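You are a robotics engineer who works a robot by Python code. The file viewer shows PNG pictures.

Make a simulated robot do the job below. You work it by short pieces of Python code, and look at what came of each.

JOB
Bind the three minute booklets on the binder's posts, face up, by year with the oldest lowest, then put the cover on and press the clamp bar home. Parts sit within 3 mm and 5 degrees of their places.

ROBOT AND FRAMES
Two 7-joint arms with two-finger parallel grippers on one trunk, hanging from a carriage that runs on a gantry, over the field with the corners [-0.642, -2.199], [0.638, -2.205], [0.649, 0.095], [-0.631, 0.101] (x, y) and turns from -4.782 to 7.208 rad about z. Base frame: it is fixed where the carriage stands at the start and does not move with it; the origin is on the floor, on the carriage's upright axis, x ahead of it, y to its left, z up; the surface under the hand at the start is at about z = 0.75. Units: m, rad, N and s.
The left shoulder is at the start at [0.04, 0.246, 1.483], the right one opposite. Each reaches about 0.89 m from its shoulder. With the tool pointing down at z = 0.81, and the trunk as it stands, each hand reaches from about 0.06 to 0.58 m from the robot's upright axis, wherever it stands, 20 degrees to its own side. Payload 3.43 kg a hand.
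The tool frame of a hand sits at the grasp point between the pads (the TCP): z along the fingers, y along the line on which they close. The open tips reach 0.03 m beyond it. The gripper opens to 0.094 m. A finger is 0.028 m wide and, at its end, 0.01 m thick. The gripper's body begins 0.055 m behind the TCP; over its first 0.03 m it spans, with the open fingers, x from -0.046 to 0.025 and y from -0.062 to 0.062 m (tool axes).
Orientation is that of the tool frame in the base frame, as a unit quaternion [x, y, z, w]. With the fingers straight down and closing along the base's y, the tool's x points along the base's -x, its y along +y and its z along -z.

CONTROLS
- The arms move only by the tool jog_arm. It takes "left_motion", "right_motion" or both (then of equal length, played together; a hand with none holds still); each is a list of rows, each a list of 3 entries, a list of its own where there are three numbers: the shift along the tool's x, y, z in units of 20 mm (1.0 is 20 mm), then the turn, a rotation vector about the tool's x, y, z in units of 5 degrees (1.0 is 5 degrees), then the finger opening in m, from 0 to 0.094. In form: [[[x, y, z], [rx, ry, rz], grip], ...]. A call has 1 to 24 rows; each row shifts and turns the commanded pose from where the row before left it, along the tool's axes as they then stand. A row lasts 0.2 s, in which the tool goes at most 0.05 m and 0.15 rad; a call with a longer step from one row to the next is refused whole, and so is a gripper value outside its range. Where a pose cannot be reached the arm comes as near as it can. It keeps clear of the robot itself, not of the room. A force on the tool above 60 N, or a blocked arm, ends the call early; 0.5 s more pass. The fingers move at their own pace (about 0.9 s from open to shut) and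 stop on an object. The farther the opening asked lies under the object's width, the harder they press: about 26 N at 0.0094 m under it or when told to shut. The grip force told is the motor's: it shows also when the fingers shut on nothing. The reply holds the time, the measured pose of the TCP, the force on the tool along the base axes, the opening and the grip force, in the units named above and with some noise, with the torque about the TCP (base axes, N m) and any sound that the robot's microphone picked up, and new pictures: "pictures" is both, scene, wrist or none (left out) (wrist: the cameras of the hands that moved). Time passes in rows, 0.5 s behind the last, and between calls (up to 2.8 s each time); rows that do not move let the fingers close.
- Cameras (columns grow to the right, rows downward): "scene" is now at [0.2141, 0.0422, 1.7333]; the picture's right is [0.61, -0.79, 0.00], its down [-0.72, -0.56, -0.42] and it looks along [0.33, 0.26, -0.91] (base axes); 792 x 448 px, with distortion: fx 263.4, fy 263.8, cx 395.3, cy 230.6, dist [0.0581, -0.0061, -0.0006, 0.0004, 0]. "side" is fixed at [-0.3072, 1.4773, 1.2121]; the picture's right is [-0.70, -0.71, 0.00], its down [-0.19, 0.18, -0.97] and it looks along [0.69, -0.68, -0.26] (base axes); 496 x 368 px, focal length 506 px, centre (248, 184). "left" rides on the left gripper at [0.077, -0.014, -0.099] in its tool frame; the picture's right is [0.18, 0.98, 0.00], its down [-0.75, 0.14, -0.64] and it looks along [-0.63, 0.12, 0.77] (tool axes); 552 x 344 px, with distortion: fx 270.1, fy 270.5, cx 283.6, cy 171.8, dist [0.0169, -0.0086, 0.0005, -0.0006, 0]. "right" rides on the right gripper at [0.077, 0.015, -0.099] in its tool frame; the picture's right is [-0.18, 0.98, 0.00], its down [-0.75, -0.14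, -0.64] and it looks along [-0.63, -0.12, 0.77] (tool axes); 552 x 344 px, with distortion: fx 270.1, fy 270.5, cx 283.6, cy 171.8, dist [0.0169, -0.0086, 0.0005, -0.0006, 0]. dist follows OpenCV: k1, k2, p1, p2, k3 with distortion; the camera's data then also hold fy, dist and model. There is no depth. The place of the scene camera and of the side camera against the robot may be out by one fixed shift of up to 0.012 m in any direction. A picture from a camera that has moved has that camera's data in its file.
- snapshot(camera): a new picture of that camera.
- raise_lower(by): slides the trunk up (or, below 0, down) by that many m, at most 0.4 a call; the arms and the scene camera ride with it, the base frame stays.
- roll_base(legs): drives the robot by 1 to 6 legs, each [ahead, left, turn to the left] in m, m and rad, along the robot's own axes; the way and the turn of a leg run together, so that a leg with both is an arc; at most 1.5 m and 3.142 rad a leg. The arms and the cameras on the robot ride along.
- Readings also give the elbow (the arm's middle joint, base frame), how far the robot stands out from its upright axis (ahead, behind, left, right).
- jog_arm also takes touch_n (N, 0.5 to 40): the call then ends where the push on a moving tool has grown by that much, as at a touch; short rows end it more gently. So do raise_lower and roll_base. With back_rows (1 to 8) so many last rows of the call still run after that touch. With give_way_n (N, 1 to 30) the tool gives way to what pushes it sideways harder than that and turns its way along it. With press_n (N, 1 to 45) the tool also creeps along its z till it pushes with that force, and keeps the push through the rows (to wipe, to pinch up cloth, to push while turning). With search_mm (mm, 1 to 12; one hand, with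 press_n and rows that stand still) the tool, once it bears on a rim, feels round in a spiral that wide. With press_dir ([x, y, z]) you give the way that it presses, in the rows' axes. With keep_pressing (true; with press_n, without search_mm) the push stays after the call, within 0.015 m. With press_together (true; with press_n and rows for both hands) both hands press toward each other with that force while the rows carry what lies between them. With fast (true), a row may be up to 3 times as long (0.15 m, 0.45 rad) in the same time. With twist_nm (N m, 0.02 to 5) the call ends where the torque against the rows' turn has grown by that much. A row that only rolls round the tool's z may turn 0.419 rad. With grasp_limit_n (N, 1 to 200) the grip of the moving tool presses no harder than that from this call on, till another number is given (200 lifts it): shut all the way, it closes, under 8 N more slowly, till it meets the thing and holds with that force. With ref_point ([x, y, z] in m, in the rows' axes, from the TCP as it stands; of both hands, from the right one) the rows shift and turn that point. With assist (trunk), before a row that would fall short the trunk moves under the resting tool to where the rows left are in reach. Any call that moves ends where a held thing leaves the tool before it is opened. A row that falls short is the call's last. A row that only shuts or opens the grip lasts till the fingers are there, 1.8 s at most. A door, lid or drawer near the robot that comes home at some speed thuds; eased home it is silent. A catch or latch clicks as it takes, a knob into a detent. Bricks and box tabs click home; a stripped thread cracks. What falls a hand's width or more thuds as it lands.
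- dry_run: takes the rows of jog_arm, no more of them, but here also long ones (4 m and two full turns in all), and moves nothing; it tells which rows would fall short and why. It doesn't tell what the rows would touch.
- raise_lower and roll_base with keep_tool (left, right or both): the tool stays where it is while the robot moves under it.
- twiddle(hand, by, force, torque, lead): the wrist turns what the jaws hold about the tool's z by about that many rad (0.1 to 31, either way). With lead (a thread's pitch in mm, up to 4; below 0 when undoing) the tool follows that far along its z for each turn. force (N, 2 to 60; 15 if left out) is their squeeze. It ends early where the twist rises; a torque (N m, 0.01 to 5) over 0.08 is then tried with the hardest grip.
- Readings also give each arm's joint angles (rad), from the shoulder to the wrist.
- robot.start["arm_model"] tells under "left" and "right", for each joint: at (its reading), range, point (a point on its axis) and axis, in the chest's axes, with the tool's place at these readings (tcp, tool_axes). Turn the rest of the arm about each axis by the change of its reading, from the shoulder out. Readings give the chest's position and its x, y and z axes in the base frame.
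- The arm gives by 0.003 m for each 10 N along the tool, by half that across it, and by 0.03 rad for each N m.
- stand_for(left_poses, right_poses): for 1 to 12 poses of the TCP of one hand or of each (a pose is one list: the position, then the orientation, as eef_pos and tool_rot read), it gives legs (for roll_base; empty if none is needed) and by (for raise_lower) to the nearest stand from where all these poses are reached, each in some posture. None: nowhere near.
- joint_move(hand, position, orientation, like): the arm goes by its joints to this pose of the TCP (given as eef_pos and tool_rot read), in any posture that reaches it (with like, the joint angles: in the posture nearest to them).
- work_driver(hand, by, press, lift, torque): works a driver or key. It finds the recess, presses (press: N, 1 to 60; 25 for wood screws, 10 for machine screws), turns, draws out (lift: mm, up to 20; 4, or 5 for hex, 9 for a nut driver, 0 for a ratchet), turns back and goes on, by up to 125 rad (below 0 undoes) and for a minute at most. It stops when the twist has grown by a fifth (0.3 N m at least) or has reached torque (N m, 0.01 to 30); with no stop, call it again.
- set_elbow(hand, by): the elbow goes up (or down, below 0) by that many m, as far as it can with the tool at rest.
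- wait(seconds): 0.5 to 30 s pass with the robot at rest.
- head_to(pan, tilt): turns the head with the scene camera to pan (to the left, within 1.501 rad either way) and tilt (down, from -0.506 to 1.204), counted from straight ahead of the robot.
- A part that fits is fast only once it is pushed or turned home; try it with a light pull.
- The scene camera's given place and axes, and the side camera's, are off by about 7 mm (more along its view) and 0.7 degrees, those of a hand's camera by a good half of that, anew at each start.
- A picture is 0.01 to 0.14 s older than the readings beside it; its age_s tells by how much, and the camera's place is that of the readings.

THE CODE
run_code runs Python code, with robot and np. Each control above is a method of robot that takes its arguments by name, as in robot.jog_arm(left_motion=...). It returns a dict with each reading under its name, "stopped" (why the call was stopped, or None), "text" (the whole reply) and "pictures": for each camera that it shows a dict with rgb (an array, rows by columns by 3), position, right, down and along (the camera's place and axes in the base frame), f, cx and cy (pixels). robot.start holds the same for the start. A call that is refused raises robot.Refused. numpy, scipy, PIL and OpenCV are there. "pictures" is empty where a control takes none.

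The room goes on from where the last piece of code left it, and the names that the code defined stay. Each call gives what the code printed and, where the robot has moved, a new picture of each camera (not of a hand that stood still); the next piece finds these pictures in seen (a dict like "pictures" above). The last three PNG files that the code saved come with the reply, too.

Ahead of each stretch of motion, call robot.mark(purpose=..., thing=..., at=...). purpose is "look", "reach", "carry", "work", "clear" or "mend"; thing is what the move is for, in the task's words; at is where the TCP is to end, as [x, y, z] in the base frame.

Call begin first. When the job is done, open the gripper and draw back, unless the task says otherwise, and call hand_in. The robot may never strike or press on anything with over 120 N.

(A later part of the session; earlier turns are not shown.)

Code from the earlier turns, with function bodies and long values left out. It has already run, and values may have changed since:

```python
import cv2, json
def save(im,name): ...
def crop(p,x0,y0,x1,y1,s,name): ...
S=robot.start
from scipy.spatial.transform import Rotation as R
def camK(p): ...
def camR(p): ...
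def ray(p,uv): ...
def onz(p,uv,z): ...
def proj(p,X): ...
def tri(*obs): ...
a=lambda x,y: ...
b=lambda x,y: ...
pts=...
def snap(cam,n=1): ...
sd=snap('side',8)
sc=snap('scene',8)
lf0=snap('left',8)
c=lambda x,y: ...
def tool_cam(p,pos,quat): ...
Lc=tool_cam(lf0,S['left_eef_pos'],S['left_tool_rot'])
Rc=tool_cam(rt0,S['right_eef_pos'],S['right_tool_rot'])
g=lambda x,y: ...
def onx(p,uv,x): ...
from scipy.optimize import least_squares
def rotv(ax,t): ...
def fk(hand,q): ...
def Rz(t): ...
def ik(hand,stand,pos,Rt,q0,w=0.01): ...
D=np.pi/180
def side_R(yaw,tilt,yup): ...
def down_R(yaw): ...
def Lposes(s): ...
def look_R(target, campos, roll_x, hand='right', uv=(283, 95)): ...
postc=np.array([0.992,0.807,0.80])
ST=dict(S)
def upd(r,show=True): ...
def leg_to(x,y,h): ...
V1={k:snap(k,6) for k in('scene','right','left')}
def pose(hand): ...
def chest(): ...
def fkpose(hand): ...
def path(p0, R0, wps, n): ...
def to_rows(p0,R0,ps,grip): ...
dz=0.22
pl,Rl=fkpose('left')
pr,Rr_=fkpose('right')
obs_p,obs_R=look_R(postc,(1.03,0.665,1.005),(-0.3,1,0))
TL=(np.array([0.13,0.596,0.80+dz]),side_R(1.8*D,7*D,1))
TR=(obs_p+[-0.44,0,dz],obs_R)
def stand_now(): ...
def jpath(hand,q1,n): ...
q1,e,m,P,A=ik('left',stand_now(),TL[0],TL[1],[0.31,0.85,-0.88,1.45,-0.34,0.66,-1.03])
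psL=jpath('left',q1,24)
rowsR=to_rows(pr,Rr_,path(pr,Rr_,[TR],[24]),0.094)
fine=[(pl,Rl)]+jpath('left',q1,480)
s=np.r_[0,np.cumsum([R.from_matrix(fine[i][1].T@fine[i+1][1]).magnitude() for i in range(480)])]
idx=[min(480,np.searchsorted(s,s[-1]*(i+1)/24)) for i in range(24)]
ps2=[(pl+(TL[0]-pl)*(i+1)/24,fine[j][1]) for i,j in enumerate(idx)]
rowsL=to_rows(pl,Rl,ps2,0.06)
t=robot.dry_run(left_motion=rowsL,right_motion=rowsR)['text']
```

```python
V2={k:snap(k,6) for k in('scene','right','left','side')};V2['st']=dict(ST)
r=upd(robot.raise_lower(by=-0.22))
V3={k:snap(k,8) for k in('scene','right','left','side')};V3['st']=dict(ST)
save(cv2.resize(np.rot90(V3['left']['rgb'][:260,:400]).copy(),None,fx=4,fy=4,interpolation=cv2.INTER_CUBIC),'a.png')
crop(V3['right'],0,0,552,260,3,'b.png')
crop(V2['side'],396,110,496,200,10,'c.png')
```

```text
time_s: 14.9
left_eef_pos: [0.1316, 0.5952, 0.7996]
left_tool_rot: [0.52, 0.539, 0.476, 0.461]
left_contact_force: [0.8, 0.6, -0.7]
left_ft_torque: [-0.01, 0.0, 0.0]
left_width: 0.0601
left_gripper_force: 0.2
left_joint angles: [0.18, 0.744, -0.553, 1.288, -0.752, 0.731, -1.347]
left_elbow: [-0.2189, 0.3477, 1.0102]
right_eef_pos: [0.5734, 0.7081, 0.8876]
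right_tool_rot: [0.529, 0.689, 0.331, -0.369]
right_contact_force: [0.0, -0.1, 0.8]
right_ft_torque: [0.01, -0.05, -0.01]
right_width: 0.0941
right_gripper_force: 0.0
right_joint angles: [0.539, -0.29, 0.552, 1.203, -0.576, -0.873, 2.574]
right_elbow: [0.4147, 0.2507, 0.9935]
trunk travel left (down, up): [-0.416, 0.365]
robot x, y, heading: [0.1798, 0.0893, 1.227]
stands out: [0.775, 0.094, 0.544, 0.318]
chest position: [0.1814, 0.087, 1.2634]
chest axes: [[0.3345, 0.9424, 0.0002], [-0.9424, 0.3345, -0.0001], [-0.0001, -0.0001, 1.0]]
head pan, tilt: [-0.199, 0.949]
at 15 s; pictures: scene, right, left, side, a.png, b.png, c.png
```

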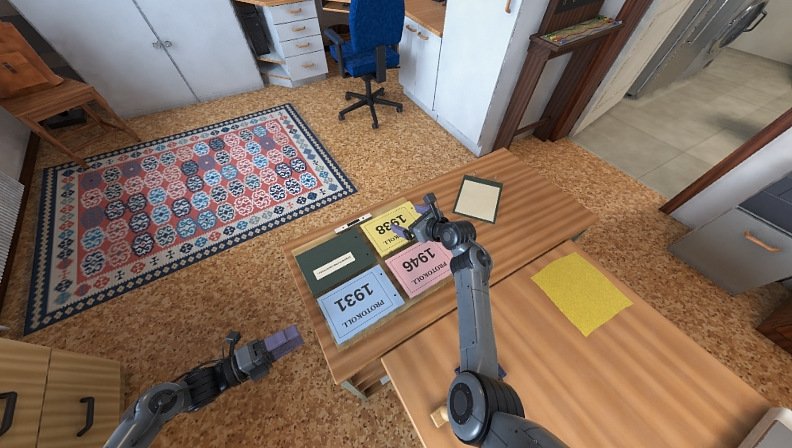

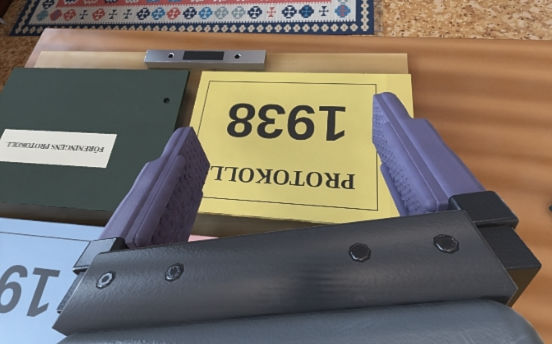

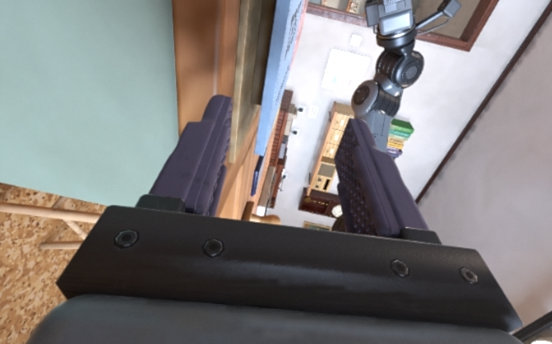

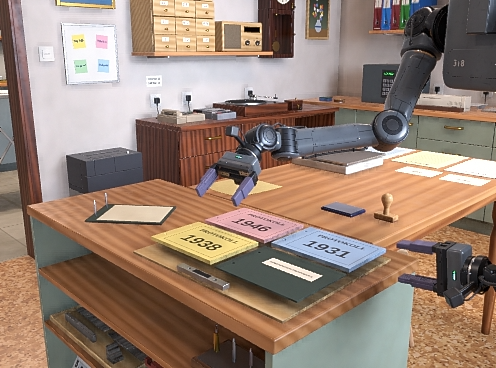

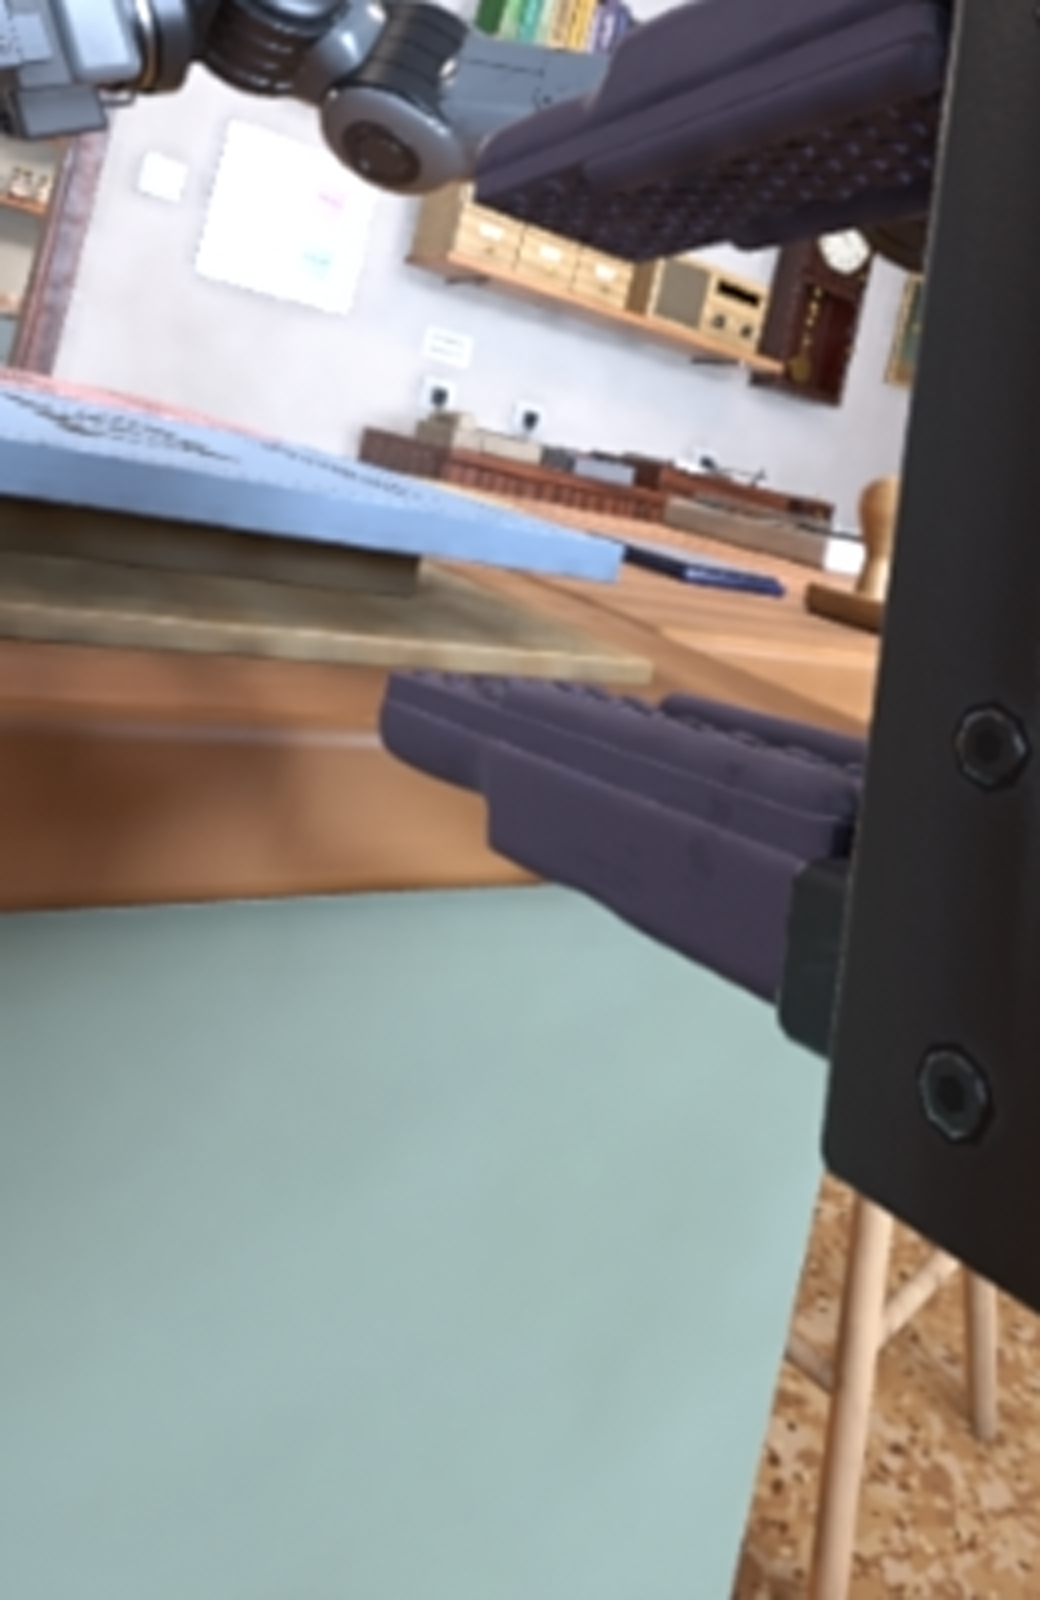

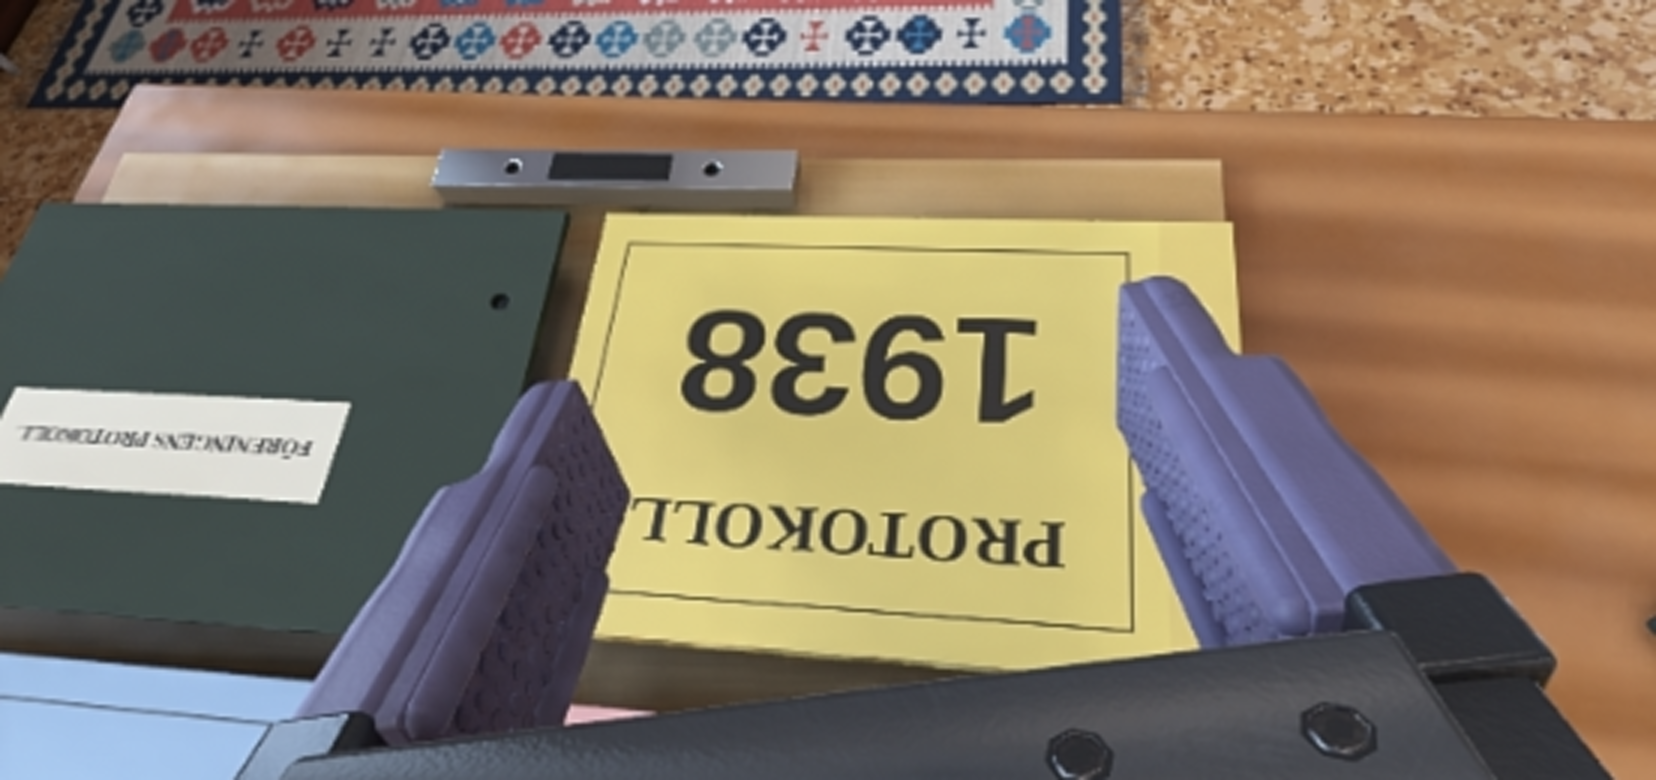

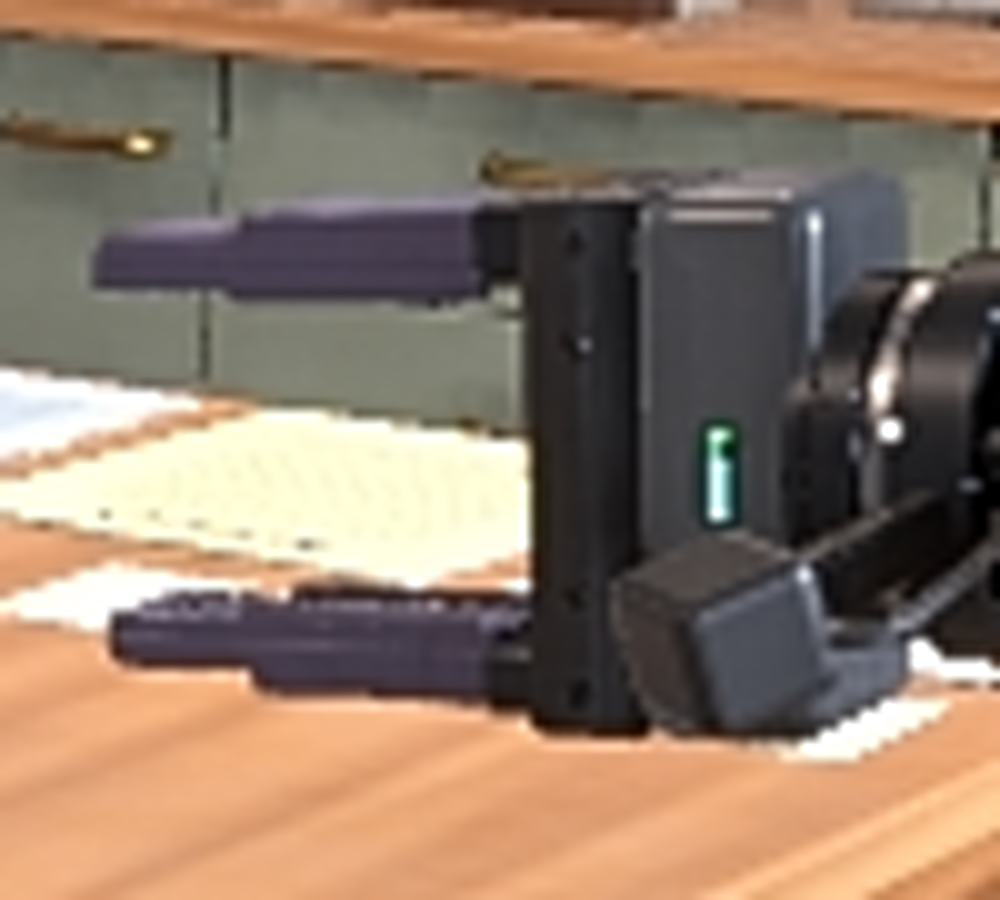

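```python
from scipy.ndimage import map_coordinates, gaussian_filter
CAL={k:np.zeros(6) for k in('left','right','scene','side')}
def corr(p,name,c=None):
    c=CAL[name] if c is None else c
    Rm=R.from_matrix(camR(p)).as_matrix();q=dict(p);R2=Rm@R.from_rotvec(c[3:]).as_matrix()
    q['position']=np.array(p['position'])+Rm@c[:3];q['right'],q['down'],q['along']=R2.T;return q
def proj(p,X):
    c=(np.atleast_2d(X)-p['position'])@camR(p);x=c[:,0]/c[:,2];y=c[:,1]/c[:,2]
    k1,k2,p1,p2,k3=p.get('dist',np.zeros(5));r2=x*x+y*y;s=1+k1*r2+k2*r2*r2
    u=x*s+2*p1*x*y+p2*(r2+2*x*x);v=y*s+p1*(r2+2*y*y)+2*p2*x*y
    out=np.c_[p['f']*u+p['cx'],p.get('fy',p['f'])*v+p['cy']];out[(c[:,2]<0.005)|(r2>5)]=-1e4;return out
def boxpts(lo,hi): return np.array([[x,y,z] for x in(lo[0],hi[0]) for y in(lo[1],hi[1]) for z in(lo[2],hi[2])])
def make_mask(p,name,st):
    m=np.zeros(p['rgb'].shape[:2],np.uint8)
    for hand in('left','right'):
        w=st[hand+'_width']/2
        bx=[boxpts((-.015,s*(w-.001),0),(.015,s*(w+.011),.031)) for s in(1,-1)]+[boxpts((-.015,s*(w-.003),-.07),(.016,s*(w+.016),.002)) for s in(1,-1)]
        if hand==name:
            C=Lc if hand=='left' else Rc
            for B in bx: cv2.fillConvexPoly(m,cv2.convexHull(proj(C,B).round().astype(np.int32)),1)
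            poly=[(107,204),(480,247),(527,325),(527,344),(20,344),(54,281)] if hand=='left' else [(97,252),(464,208),(520,288),(540,344),(50,344),(51,327)]
            cv2.fillPoly(m,[np.array(poly,np.int32)],1)
        else:
            P0=np.array(st[hand+'_eef_pos']);R0=R.from_quat(st[hand+'_tool_rot']).as_matrix();pc=corr(p,name)
            for B in bx+[boxpts((-.048,-.048,-.125),(.032,.048,-.054)),boxpts((-.045,-.045,-.25),(.045,.045,-.12)),boxpts((.03,-.04,-.16),(.105,.04,-.085))]:
                uv=proj(pc,P0+B@R0.T)
                if (uv>-9e3).all(): cv2.fillConvexPoly(m,cv2.convexHull(uv.round().astype(np.int32)),1)
            if name=='scene':
                _,_,P,_=fk(hand,st[hand+'_joint angles']);P=P@np.array(st['chest axes'])+st['chest position'];uv=proj(pc,P)
                for i in(3,4):
                    if (uv[i:i+2]>-9e3).all(): cv2.line(m,tuple(uv[i].round().astype(int)),tuple(uv[i+1].round().astype(int)),1,44)
    return cv2.dilate(m,np.ones((7,7),np.uint8))
def view(p,name,st):
    return dict(p=p,name=name,st=st,mask=make_mask(p,name,st),im=gaussian_filter(p['rgb'].astype(float),(0.5,0.5,0)))
# a box: (centre of top face, R, (L,W,t))
EDG=[]
for ax in range(3):
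    o=[i for i in range(3) if i!=ax]
    for s0 in(-1,1):
        for s1 in(-1,1): EDG.append((ax,o[0],s0,o[1],s1))
def bpt(box,u):
    c,Rm,dm=box;u=np.atleast_2d(u);return c+((u-[0,0,1])*np.array(dm)/2)@Rm.T
def hits(box,o,X):
    c,Rm,dm=box;h=np.array(dm)/2;ol=Rm.T@(o-c)+[0,0,h[2]];d=(X-o)@Rm
    with np.errstate(all='ignore'):
        t0=(-h-ol)/d;t1=(h-ol)/d
    a_=np.minimum(t0,t1).max(1);b_=np.maximum(t0,t1).min(1);return (a_<b_)&(a_<0.999)&(b_>0)
def find_edges(v,boxes,k,rng,step=3,thr=6,color=None):
    pc=corr(v['p'],v['name']);box=boxes[k];c,Rm,dm=box;h=np.array(dm)/2
    ol=Rm.T@(pc['position']-c)+[0,0,h[2]];H,W=v['mask'].shape;U=[];Q=[];N=[]
    for ax,a0,s0,a1,s1 in EDG:
        if (s0*ol[a0]>h[a0])==(s1*ol[a1]>h[a1]): continue
        u=np.zeros((200,3));u[:,a0]=s0;u[:,a1]=s1;u[:,ax]=np.linspace(-1,1,200)
        X=bpt(box,u);uv=proj(pc,X);ok=(uv[:,0]>rng+2)&(uv[:,0]<W-rng-3)&(uv[:,1]>rng+2)&(uv[:,1]<H-rng-3)
        if ok.sum()<3: continue
        tg=np.gradient(uv,axis=0);ln=np.linalg.norm(tg,axis=1);sl=np.cumsum(np.minimum(ln,20));tg/=np.maximum(ln,1e-9)[:,None]
        ok&=(sl>2)&(sl<sl[-1]-2)&(np.r_[True,np.diff(sl//step)>0])
        for j,bb in boxes.items():
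            if j!=k: ok&=~hits((bb[0]+[0,0,.001],bb[1],np.array(bb[2])+.002),pc['position'],X)
        ui=u.copy();ui[:,a0]*=.98;ui[:,a1]*=.98;inn=proj(pc,bpt(box,ui))-uv
        for i in np.where(ok)[0]:
            if v['mask'][int(uv[i,1]),int(uv[i,0])]: continue
            n=np.array([-tg[i,1],tg[i,0]]);n*=-np.sign(n@inn[i])
            ts=np.arange(-rng-1.5,rng+1.51,0.25);pr_=0
            for dt in(-1,0,1):
                xy=uv[i]+dt*tg[i]+ts[:,None]*n
                pr_=pr_+np.stack([map_coordinates(v['im'][...,ch],[xy[:,1],xy[:,0]],order=1,mode='nearest') for ch in range(3)],1)/3
            gr=np.linalg.norm(pr_[6:]-pr_[:-6],axis=1)/1.5;tt=ts[3:-3]
            j=np.argmax(gr*np.exp(-(tt/(1.5*rng))**2))
            while 0<j<len(gr)-1 and max(gr[j-1],gr[j+1])>gr[j]: j+=1 if gr[j+1]>gr[j-1] else -1
            if j<2 or j>len(gr)-3 or gr[j]<thr: continue
            den=gr[j-2]-2*gr[j]+gr[j+2];t=tt[j]+(0.25*(gr[j-2]-gr[j+2])/den if den<-1e-6 else 0)
            U.append(u[i]);Q.append(uv[i]+t*n);N.append(n)
    return np.array(U).reshape(-1,3),np.array(Q).reshape(-1,2),np.array(N).reshape(-1,2)
def overlay(v,boxes,name,s=3,roi=None,pts=None,rot=0):
    pc=corr(v['p'],v['name']);im=v['p']['rgb'];x0,y0,x1,y1=roi or (0,0,im.shape[1],im.shape[0])
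    im=cv2.resize(im[y0:y1,x0:x1],None,fx=s,fy=s,interpolation=cv2.INTER_CUBIC)
    f=lambda uv:((uv-[x0,y0]+.5)*s-.5)
    for k,box in boxes.items():
        c,Rm,dm=box;h=np.array(dm)/2;ol=Rm.T@(pc['position']-c)+[0,0,h[2]]
        for ax,a0,s0,a1,s1 in EDG:
            if not((s0*ol[a0]>h[a0])or(s1*ol[a1]>h[a1])): continue
            u=np.zeros((40,3));u[:,a0]=s0;u[:,a1]=s1;u[:,ax]=np.linspace(-1,1,40)
            for q in f(proj(pc,bpt(box,u))):
                if q[0]>-100: cv2.circle(im,tuple(q.round().astype(int)),1,(255,0,0),-1)
    if pts is not None:
        for q in f(proj(pc,pts)):
            if q[0]>-100: cv2.circle(im,tuple(q.round().astype(int)),1,(0,255,0),-1)
    im=np.rot90(im,rot).copy()
    if name: save(im,name)
    return im
st1=dict(V3['st']);st1.update({'left_eef_pos':[-0.0226,0.423,1.0165],'left_tool_rot':[-0.576,0.817,0,0.001],'left_width':.0941,'left_joint angles':S['left_joint angles'],'right_eef_pos':[0.2713,0.4684,0.9171],'right_tool_rot':[-0.577,0.817,-0.001,0.001],'right_joint angles':S['right_joint angles'],'chest position':[0.18,0.088,1.483]})
VS=[view(lf0,'left',S),view(sc,'scene',S),view(sd,'side',S),view(V1['right'],'right',st1),view(V1['left'],'left',st1)]+[view(V[k],k,V['st']) for V in(V2,V3) for k in('left','right','scene')]
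PAR={'b31':[0.334,0.600,1.7*D],'b38':[0.559,0.777,1.3*D],'b46':[0.564,0.609,1.3*D],'cov':[0.327,0.772,0.7*D],'tray':[0.443,0.707,1.3*D],'bar':[0.441,0.882,1.3*D],'bind':[0.918,0.749,38.5*D],
'bdim':[0.210,0.148],'t':[.009,.009,.009],'cdim':[0.216,0.154,0.003],'tdim':[0.452,0.384],'bardim':[0.144,0.018,0.014],'z':[0.75,0.754,0.772],'bindim':[0.216,0.154,0.005]}
def mkboxes(P):
    B={};zt,ztr,zr=P['z']
    f=lambda q,z,dm:(np.array([q[0],q[1],z]),Rz(q[2]),tuple(dm))
    for k,t in zip(('b31','b38','b46'),P['t']): B[k]=f(P[k],zr+t,list(P['bdim'])+[t])
    B['cov']=f(P['cov'],zr+P['cdim'][2],P['cdim']);B['tray']=f(P['tray'],ztr,list(P['tdim'])+[ztr-zt])
    B['bar']=f(P['bar'],ztr+P['bardim'][2],P['bardim']);B['bind']=f(P['bind'],zt+P['bindim'][2],P['bindim']);return B
B=mkboxes(PAR)
def sheet(B):
    save(np.vstack([np.hstack([overlay(VS[i],B,None,s=1.5) for i in ii]) for ii in((0,3),(5,6),(8,9))]),'a.png')
sheet(B)
```

```text
at 15 s; pictures: a.png
```

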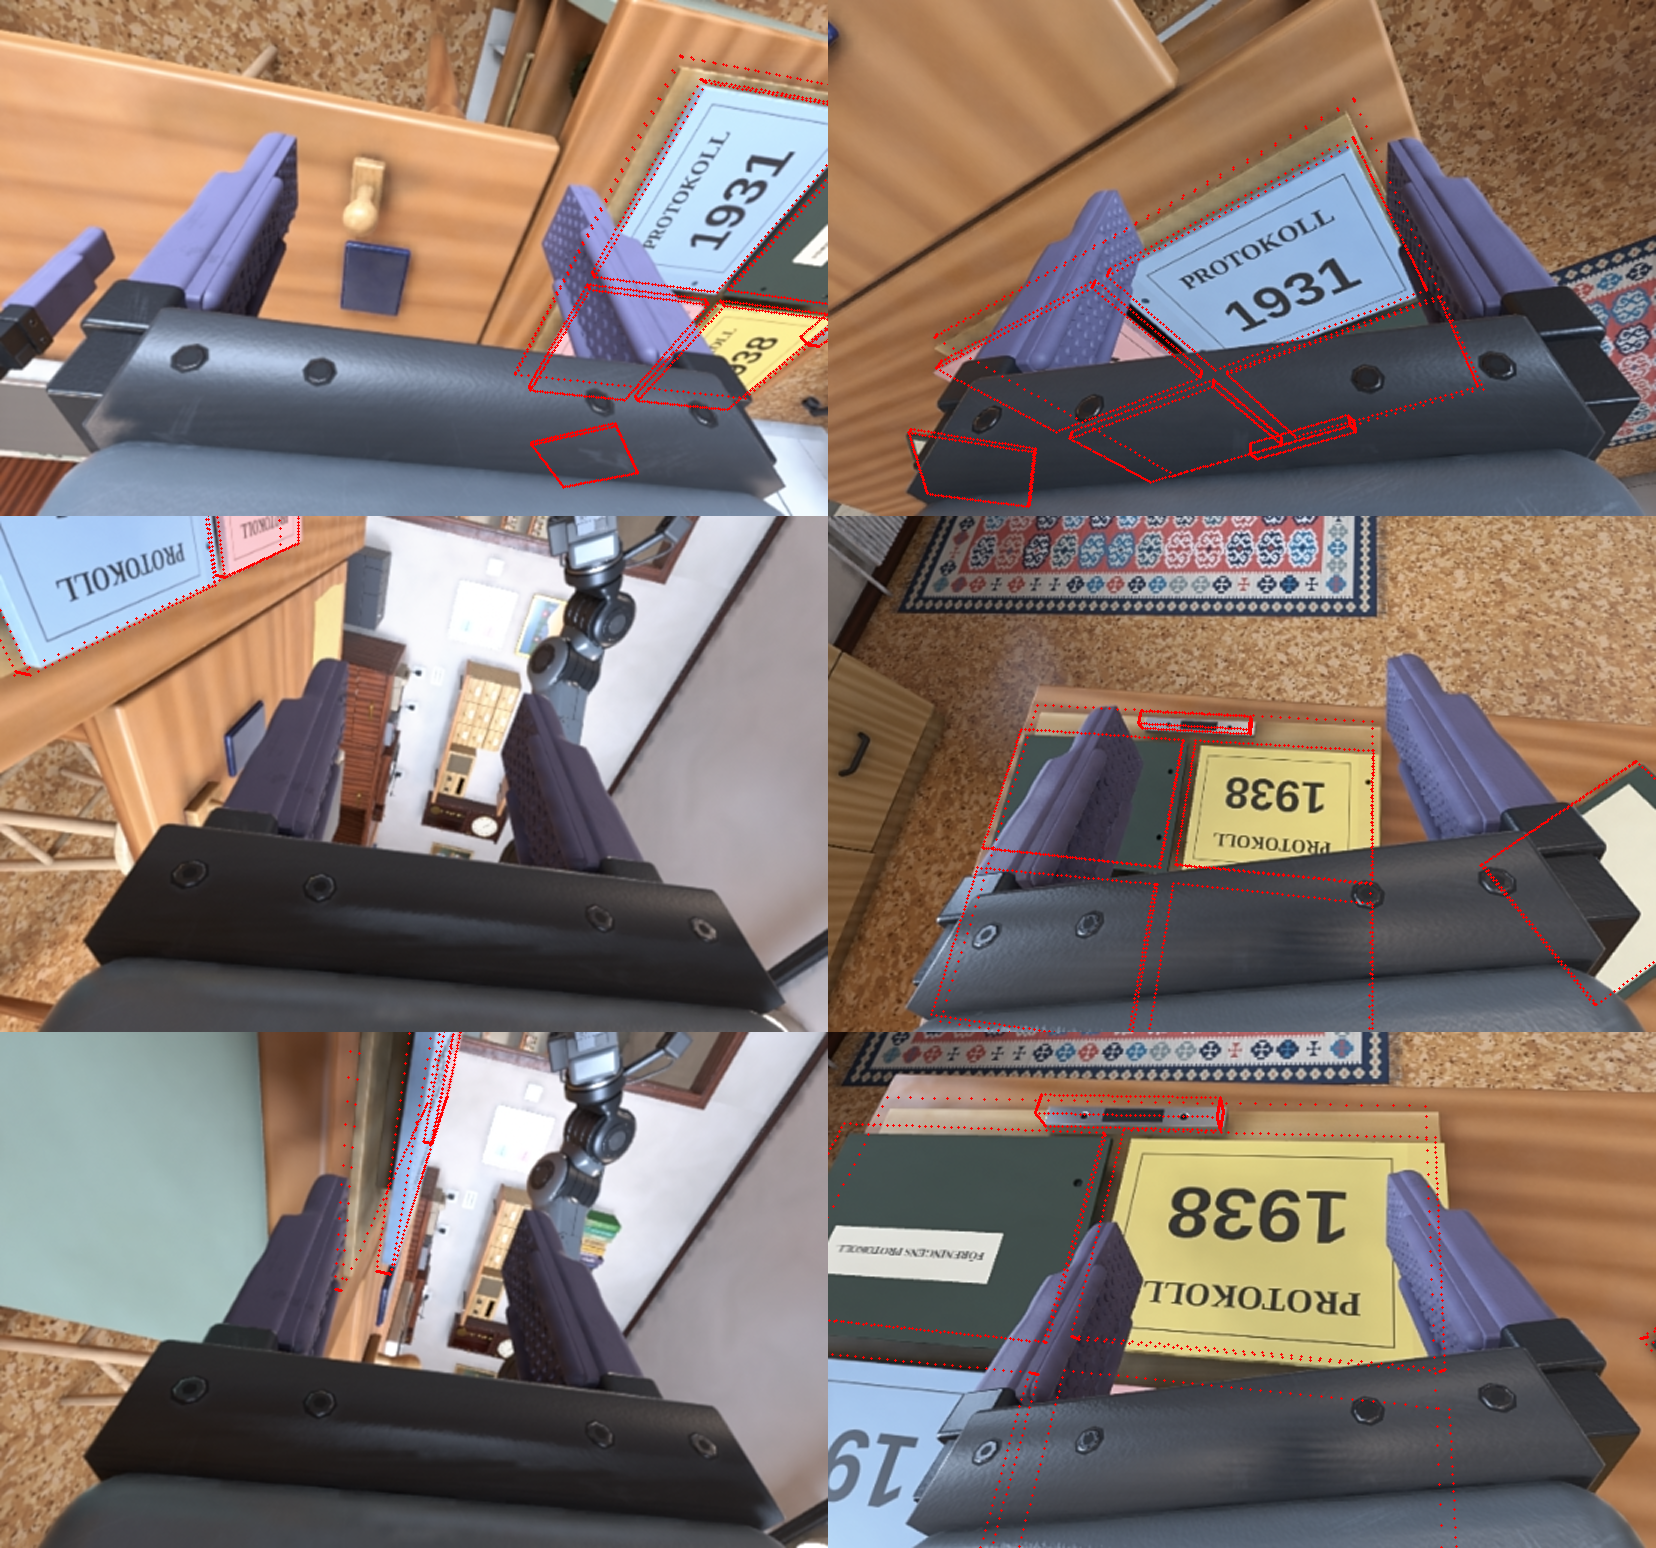

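```python
PT=[]
nm={'y':'b38','p':'b46','b':'b31','c':'cov','tray':'tray'}
for k,(u,v) in pts.items():
    t=k.split('_')
    if t[0] in nm: loc=(1 if t[1]=='far' else -1,1 if t[2][0]=='l' else -1,1);o=nm[t[0]]
    elif t[0]=='bind': o='bind';loc={'1':(1,1,1),'2':(1,-1,1),'3':(-1,-1,1),'4':(-1,1,1)}[t[1]]
    else: continue
    PT+=[(1,o,loc,a(*u)),(2,o,loc,b(*v))]
g3=lambda x,y:((x+.5)/3-.5,(y+.5)/3-.5)
r4=lambda x,y:(399-((y+.5)/4-.5),(x+.5)/4-.5)
PT+=[(0,'b31',(-1,-1,1),c(472,229)) if callable(c) else None,(0,'tray',(-1,-1,1),c(407,180)),(0,'b38',(-1,-1,1),c(508,820)),(0,'b31',(1,1,1),c(503,786)),
(3,'b31',(-1,-1,1),(347.5,97.5)),(3,'tray',(-1,-1,1),(345,75)),
(9,'b38',(-1,1,1),g3(607,213)),(9,'b38',(1,1,1),g3(1232,222)),(9,'cov',(1,1,1),g3(568,212)),(9,'cov',(-1,1,1),g3(43,203)),(9,'tray',(1,1,1),g3(1220,160)),(9,'tray',(-1,1,1),g3(124,153)),
(9,'bar',(-1,1,1),g3(442,149)),(9,'bar',(1,1,1),g3(797,151)),(9,'bar',(-1,-1,1),g3(431,186)),(9,'bar',(1,-1,1),g3(793,190)),(9,'bar',(1,-1,-1),g3(797,208)),
(8,'b31',(-1,-1,1),r4(624,545)),(8,'b31',(-1,-1,-1),r4(618,582)),(8,'tray',(-1,-1,1),r4(653,661)),(8,'tray',(-1,-1,-1),r4(650,683)),
(6,'b38',(-1,1,1),(247.5,152.7)),(6,'b38',(1,1,1),(367.5,158.7)),(5,'b31',(-1,-1,1),(27,101))]
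PRI={'bdim':[.0005,.0005],'t':[.003]*3,'cdim':[.005,.005,.001],'tdim':[.02,.02],'bardim':[.01,.01,.01],'z':[.005,.005,.005],'bindim':[.01,.01,.003]}
import copy
P0=copy.deepcopy(PAR)
def pack(): return np.concatenate([np.array(PAR[k],float) for k in PAR]+[CAL[k] for k in CAL])
def unpack(x):
    P={};C={};i=0
    for k in PAR: P[k]=x[i:i+len(PAR[k])];i+=len(PAR[k])
    for k in CAL: C[k]=x[i:i+6];i+=6
    return P,C
def BA(E,wp):
    def res(x):
        P,C=unpack(x);Bx=mkboxes(P);pcs=[corr(v['p'],v['name'],C[v['name']]) for v in VS];out=[]
        for i,o,loc,uv in PT: out.append(wp*(proj(pcs[i],bpt(Bx[o],loc))[0]-uv))
        for i,o,(U,Q,N) in E: out.append(((proj(pcs[i],bpt(Bx[o],U))-Q)*N).sum(1))
        for k in PRI: out.append(0.5*(P[k]-np.array(P0[k]))/PRI[k])
        for k in C: out.append(0.5*C[k]/(np.r_[[.0025]*3,[.005]*3]*(1 if k in('left','right') else 2.5)))
        return np.concatenate(out)
    s=least_squares(res,pack(),loss='soft_l1',f_scale=0.5,x_scale=0.001,max_nfev=25);P,C=unpack(s.x);PAR.update(P);CAL.update(C);return np.median(np.abs(s.fun)),len(s.fun)
print(BA([],1))
for rng in(3,2):
    B=mkboxes(PAR);E=[(i,k,find_edges(v,B,k,rng)) for i,v in enumerate(VS) for k in B];E=[e for e in E if len(e[2][0])]
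    print(BA(E,0.7))
for k in PAR: print(k,PAR[k])
print(CAL);B=mkboxes(PAR);sheet(B)
```

```text
(np.float64(0.12879697457304928), 171)
(np.float64(0.28733749169929823), 2993)
(np.float64(0.2242454137969139), 2917)
b31 [0.3378 0.6013 0.0323]
b38 [0.5647 0.7757 0.0229]
b46 [0.5691 0.6086 0.03  ]
cov [0.3327 0.7643 0.0333]
tray [0.4506 0.7071 0.0259]
bar [0.445  0.8807 0.0289]
bind [0.9245 0.7529 0.6932]
bdim [0.2103 0.1474]
t [0.0092 0.0077 0.0083]
cdim [0.2162 0.1679 0.0029]
tdim [0.4551 0.3733]
bardim [0.145  0.0175 0.008 ]
z [0.7504 0.7545 0.7714]
bindim [0.2091 0.145  0.0015]
{'left': array([-0.0024,  0.0017, -0.0011,  0.0028,  0.0005, -0.0017]), 'right': array([ 0.0004, -0.001 ,  0.001 ,  0.004 , -0.0032,  0.0068]), 'scene': array([ 0.003 ,  0.0038,  0.0042, -0.0035,  0.001 ,  0.002 ]), 'side': array([-0.0155,  0.0023, -0.0008,  0.0037,  0.0054, -0.0046])}
at 15 s; pictures: a.png
```

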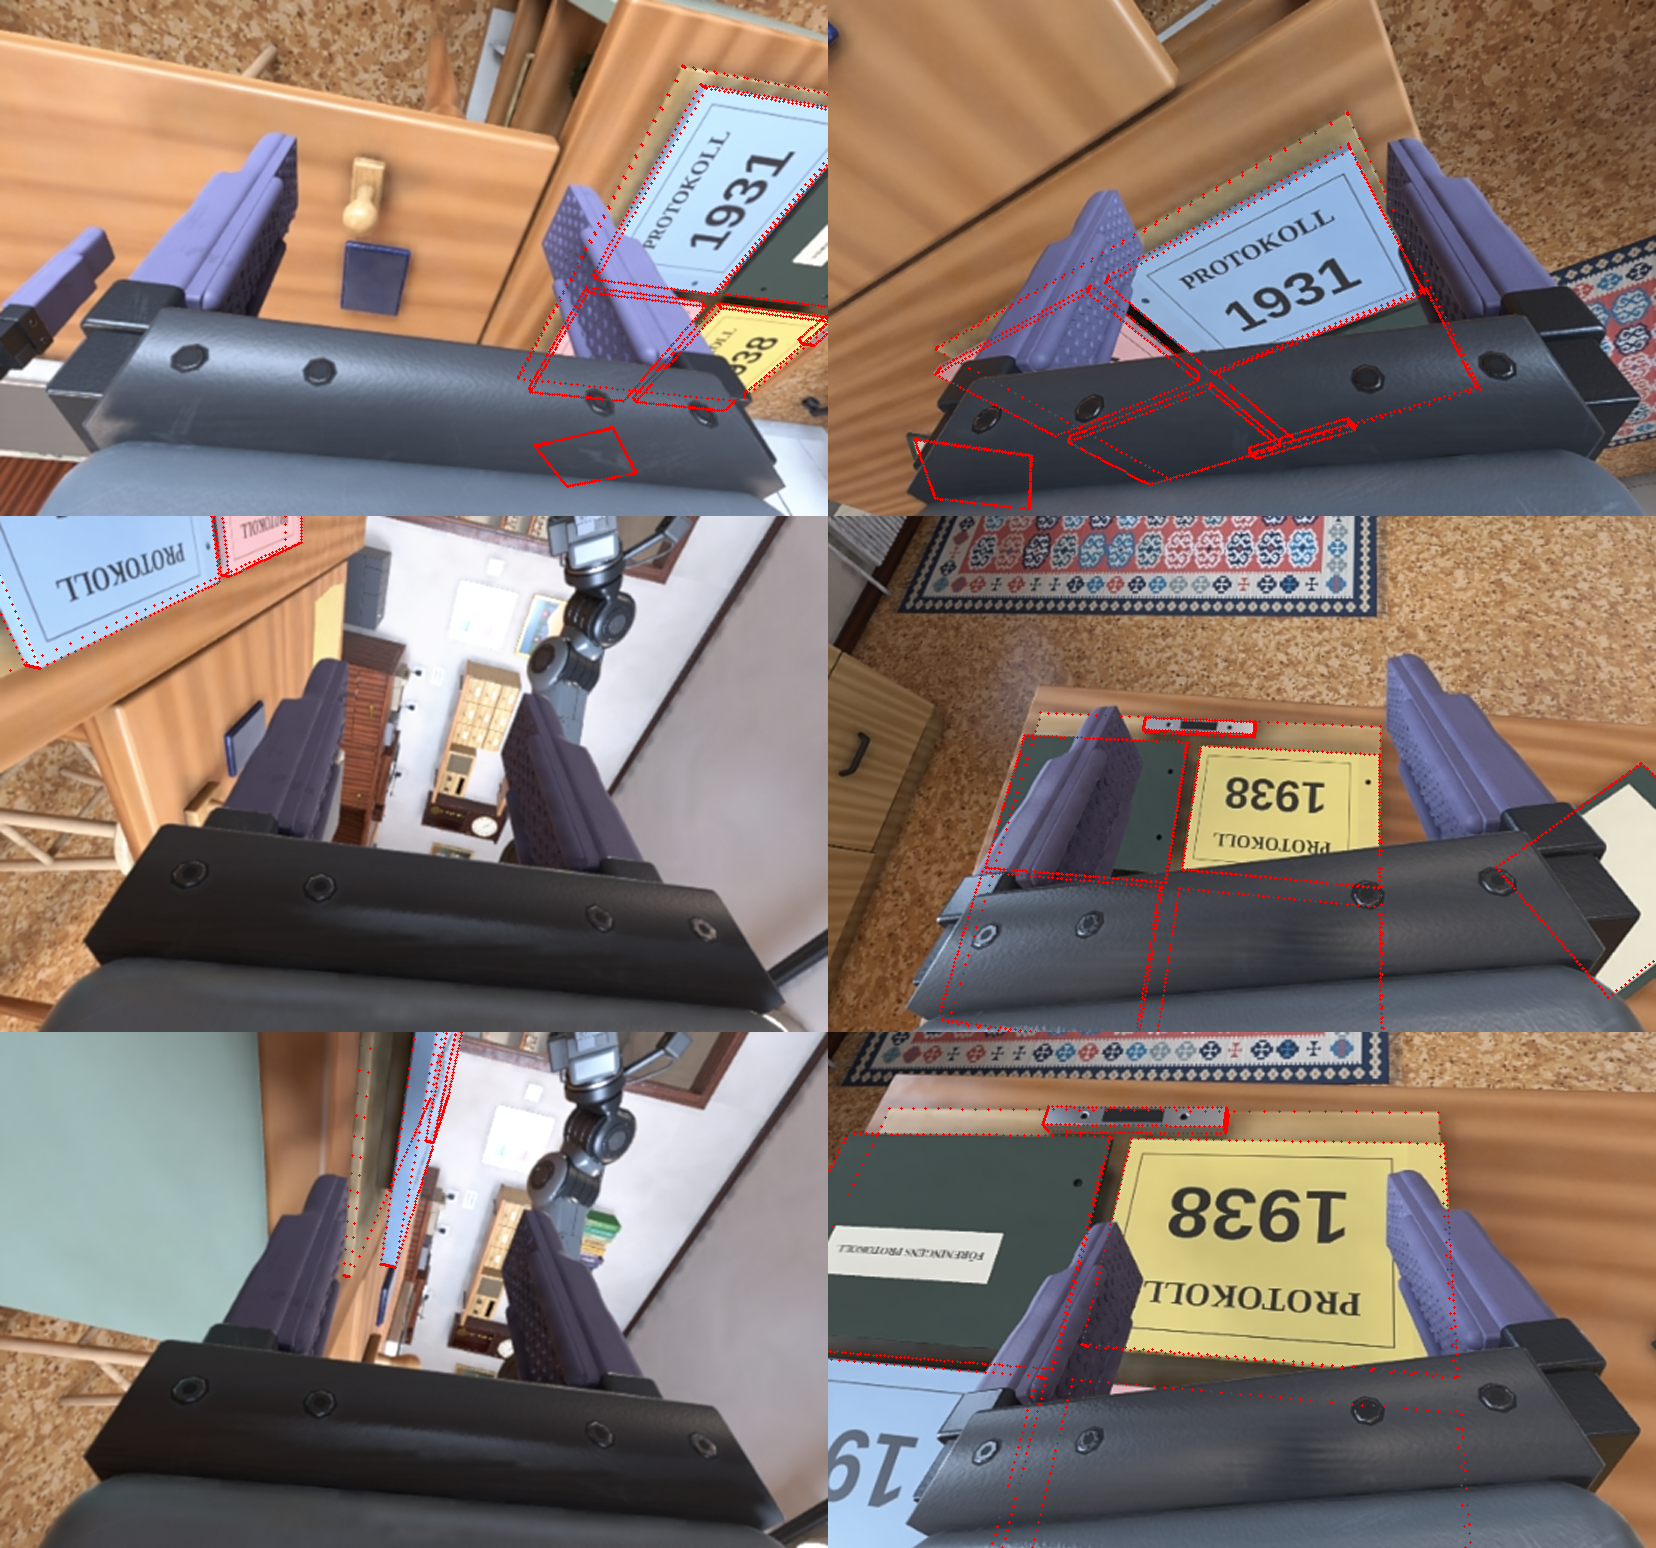

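```python
pc=corr(VS[8]['p'],'left')
print('riser',onz(pc,r4(416,596),0.7545),onz(pc,r4(2,553),0.7545),onz(pc,r4(200,573),0.7545))
print('cab edge',onz(pc,r4(200,729),0.749))
# tool pose from the camera data
MNT={}
for h in('left','right'):
    L=[];Rs=[]
    for v in VS:
        if v['name']==h:
            st=v['st'];Rb=np.array(st['chest axes']).T if v['st'] is not st1 else Rz(1.229)
            Rt=R.from_quat(st[h+'_tool_rot']).as_matrix();t=fk(h,st[h+'_joint angles'])[0]
            L+=[Rt.T@(v['p']['position']-st[h+'_eef_pos']),Rt.T@(v['p']['position']-(Rb@t+st['chest position']))];Rs.append(Rt.T@camR(v['p']))
    print(np.array(L)[::2].mean(0),np.array(L)[::2].std(0),np.array(L)[1::2].mean(0),np.array(L)[1::2].std(0));MNT[h]=(np.mean(L,0),R.from_matrix(Rs).mean().as_matrix())
def campose(hand,p=None):
    p=p or robot.snapshot(camera=hand)['pictures'][hand]
    Rt=R.from_matrix(camR(p)).as_matrix()@MNT[hand][1].T;return p['position']-Rt@MNT[hand][0],Rt
def fingerboxes(hand,p,w):
    t,Rt=campose(hand,p);o={}
    for s in(1,-1):
        o['tip%d'%s]=(t+Rt@[0,s*(w/2+.005),.03],Rt,(.028,.010,.03))
    return o
print(campose('left'),campose('right'))
overlay(VS[8],{'b31':B['b31'],'tray':B['tray'],**fingerboxes('left',VS[8]['p'],0.0601)},'a.png',s=6,roi=(170,0,380,220),rot=1)
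overlay(VS[9],fingerboxes('right',VS[9]['p'],0.0941),'b.png',s=5,roi=(140,70,450,200));
```

```text
riser [0.2856 0.5494 0.7545] [0.2742 0.6409 0.7545] [0.2795 0.6031 0.7545]
cab edge [0.1832 0.623  0.749 ]
[ 0.0758 -0.0145 -0.0984] [0.0012 0.0009 0.0007] [ 0.0763 -0.0152 -0.0983] [0.0005 0.0014 0.0012]
[ 0.077   0.0147 -0.0999] [0.0007 0.0008 0.0004] [ 0.0768  0.0143 -0.0997] [0.0013 0.001  0.0002]
(array([0.1325, 0.5962, 0.8007]), array([[-0.0352,  0.1216,  0.992 ],
       [ 0.9994,  0.0073,  0.0346],
       [-0.003 ,  0.9926, -0.1218]])) (array([0.5733, 0.708 , 0.887 ]), array([[-0.1691,  0.9727, -0.1588],
       [ 0.4847,  0.2224,  0.8459],
       [ 0.8582,  0.0661, -0.5091]]))
at 15 s; pictures: a.png, b.png
```

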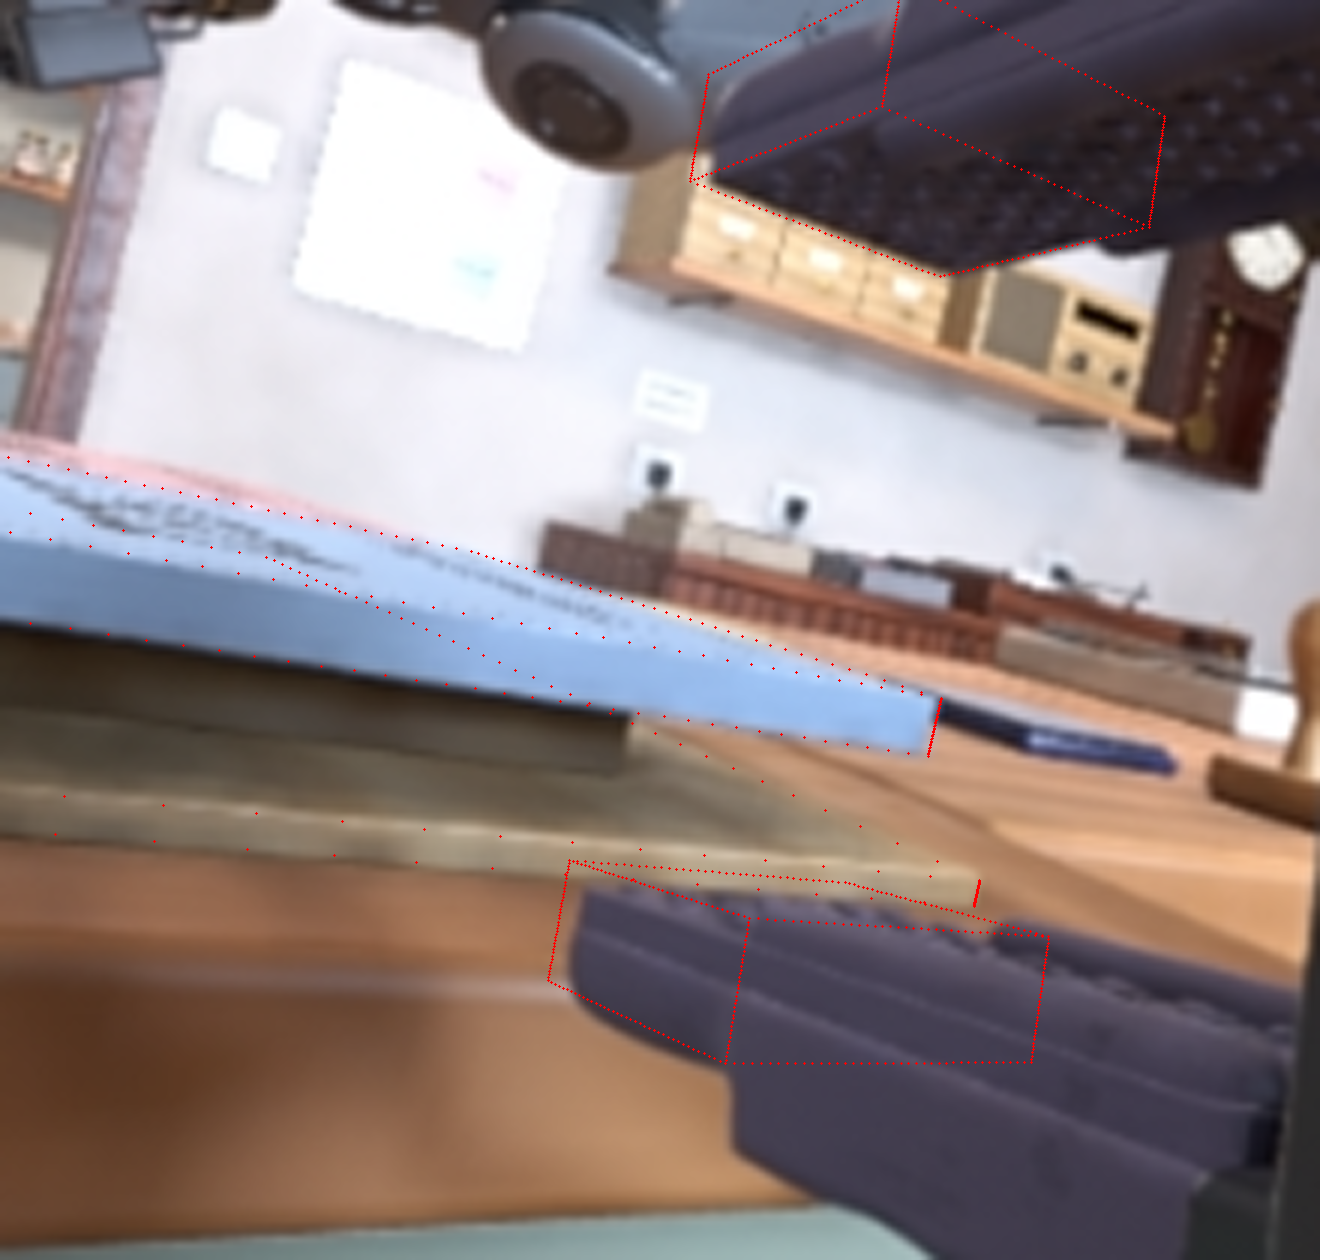

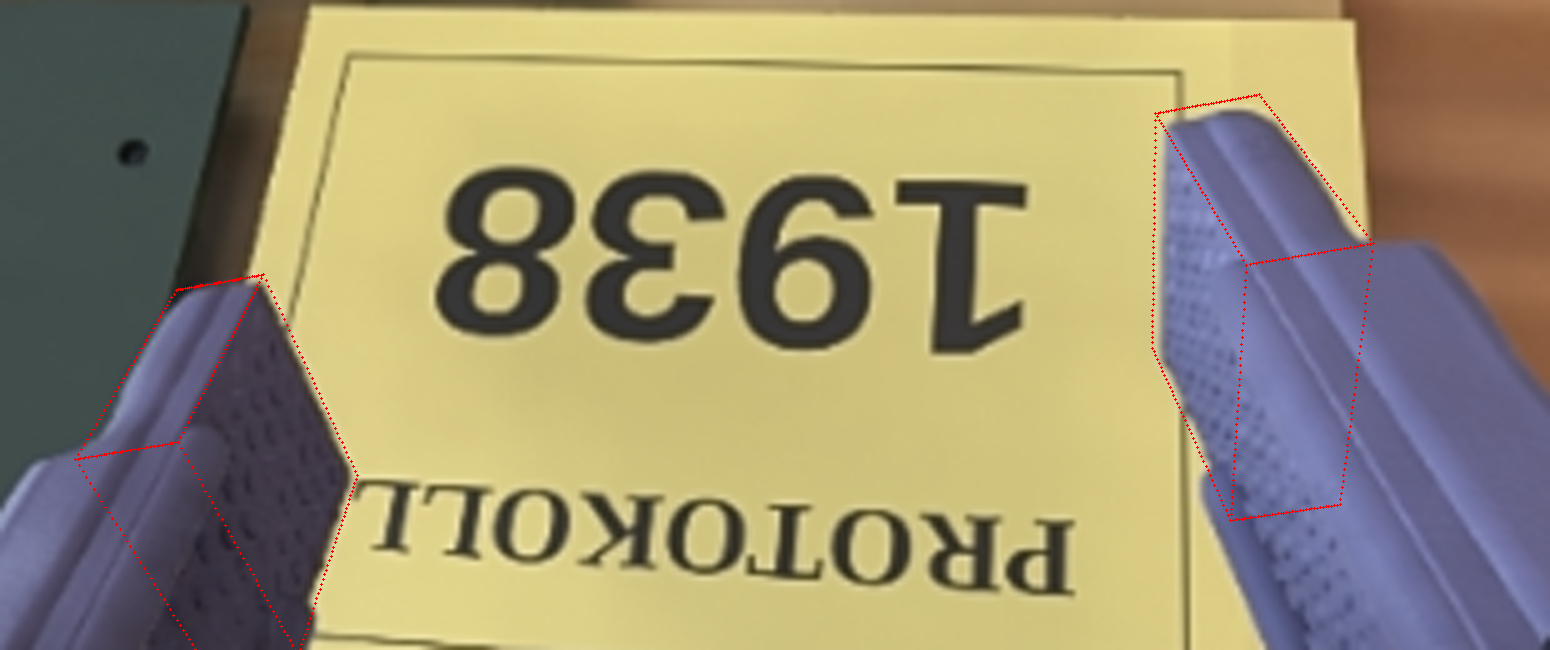

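```python
CMD={'left':(np.array([0.13,0.596,0.80]),TL[1]),'right':(TR[0]-[0,0,dz],TR[1])}
GR={'left':0.06,'right':0.094}
def go(left=None,right=None,n=None,gl=None,gr=None,dry=False,show=True,**kw):
    args={}
    for hand,wps,g in(('left',left,gl),('right',right,gr)):
        if wps is None: continue
        p0,R0=campose(hand)
        args[hand+'_motion']=to_rows(p0,R0,path(p0,R0,wps,n),GR[hand] if g is None else g)
    t=robot.dry_run(**args)['text']
    if dry or not t.startswith('every'): print('DRY:',t);return None
    r=upd(robot.jog_arm(**args,**kw),False)
    for k in args:
        h=k[:-7];GR[h]=args[k][-1][2]
        if show: rep(h)
    if r['stopped']: print('STOPPED',r['stopped'])
    extra={k:v for k,v in r.items() if k not in S and 'allow' not in k}
    if extra: print(extra)
    return r
def ang(Rt):
    z=Rt[:,2];return np.round([np.arctan2(z[1],z[0])/D,-np.arcsin(z[2])/D,np.arcsin(Rt[2,0])/D],2)
def rep(h):
    p,Rt=campose(h);print(h,p,'yaw/tilt/roll',ang(Rt),'read',ST[h+'_eef_pos'],'F',ST[h+'_contact_force'],'T',ST[h+'_ft_torque'],'w',ST[h+'_width'],ST[h+'_gripper_force'],'q',ST[h+'_joint angles'])
def look(name,n=6): return view(snap(name,n),name,dict(ST))
R31=side_R(1.85*D,7*D,1)
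robot.mark(purpose='reach',thing='booklet 1931',at=[0.2336,0.598,0.802])
go(left=[((0.203,0.597,0.802),R31)],n=[5])
v=look('left');overlay(v,{'b31':B['b31'],'tray':B['tray'],**fingerboxes('left',v['p'],0.0601)},'a.png',s=6,roi=(170,0,380,220),rot=1);
```

```text
left [0.2013 0.5982 0.802 ] yaw/tilt/roll [ 1.4   6.97 -0.21] read [0.2029, 0.5957, 0.8015] F [-1.6, 0.1, -0.4] T [-0.01, -0.01, -0.04] w 0.0601 0.1 q [0.251, 0.63, -0.604, 1.279, -0.721, 0.62, -1.328]
at 16 s; pictures: scene, left, side, a.png
```

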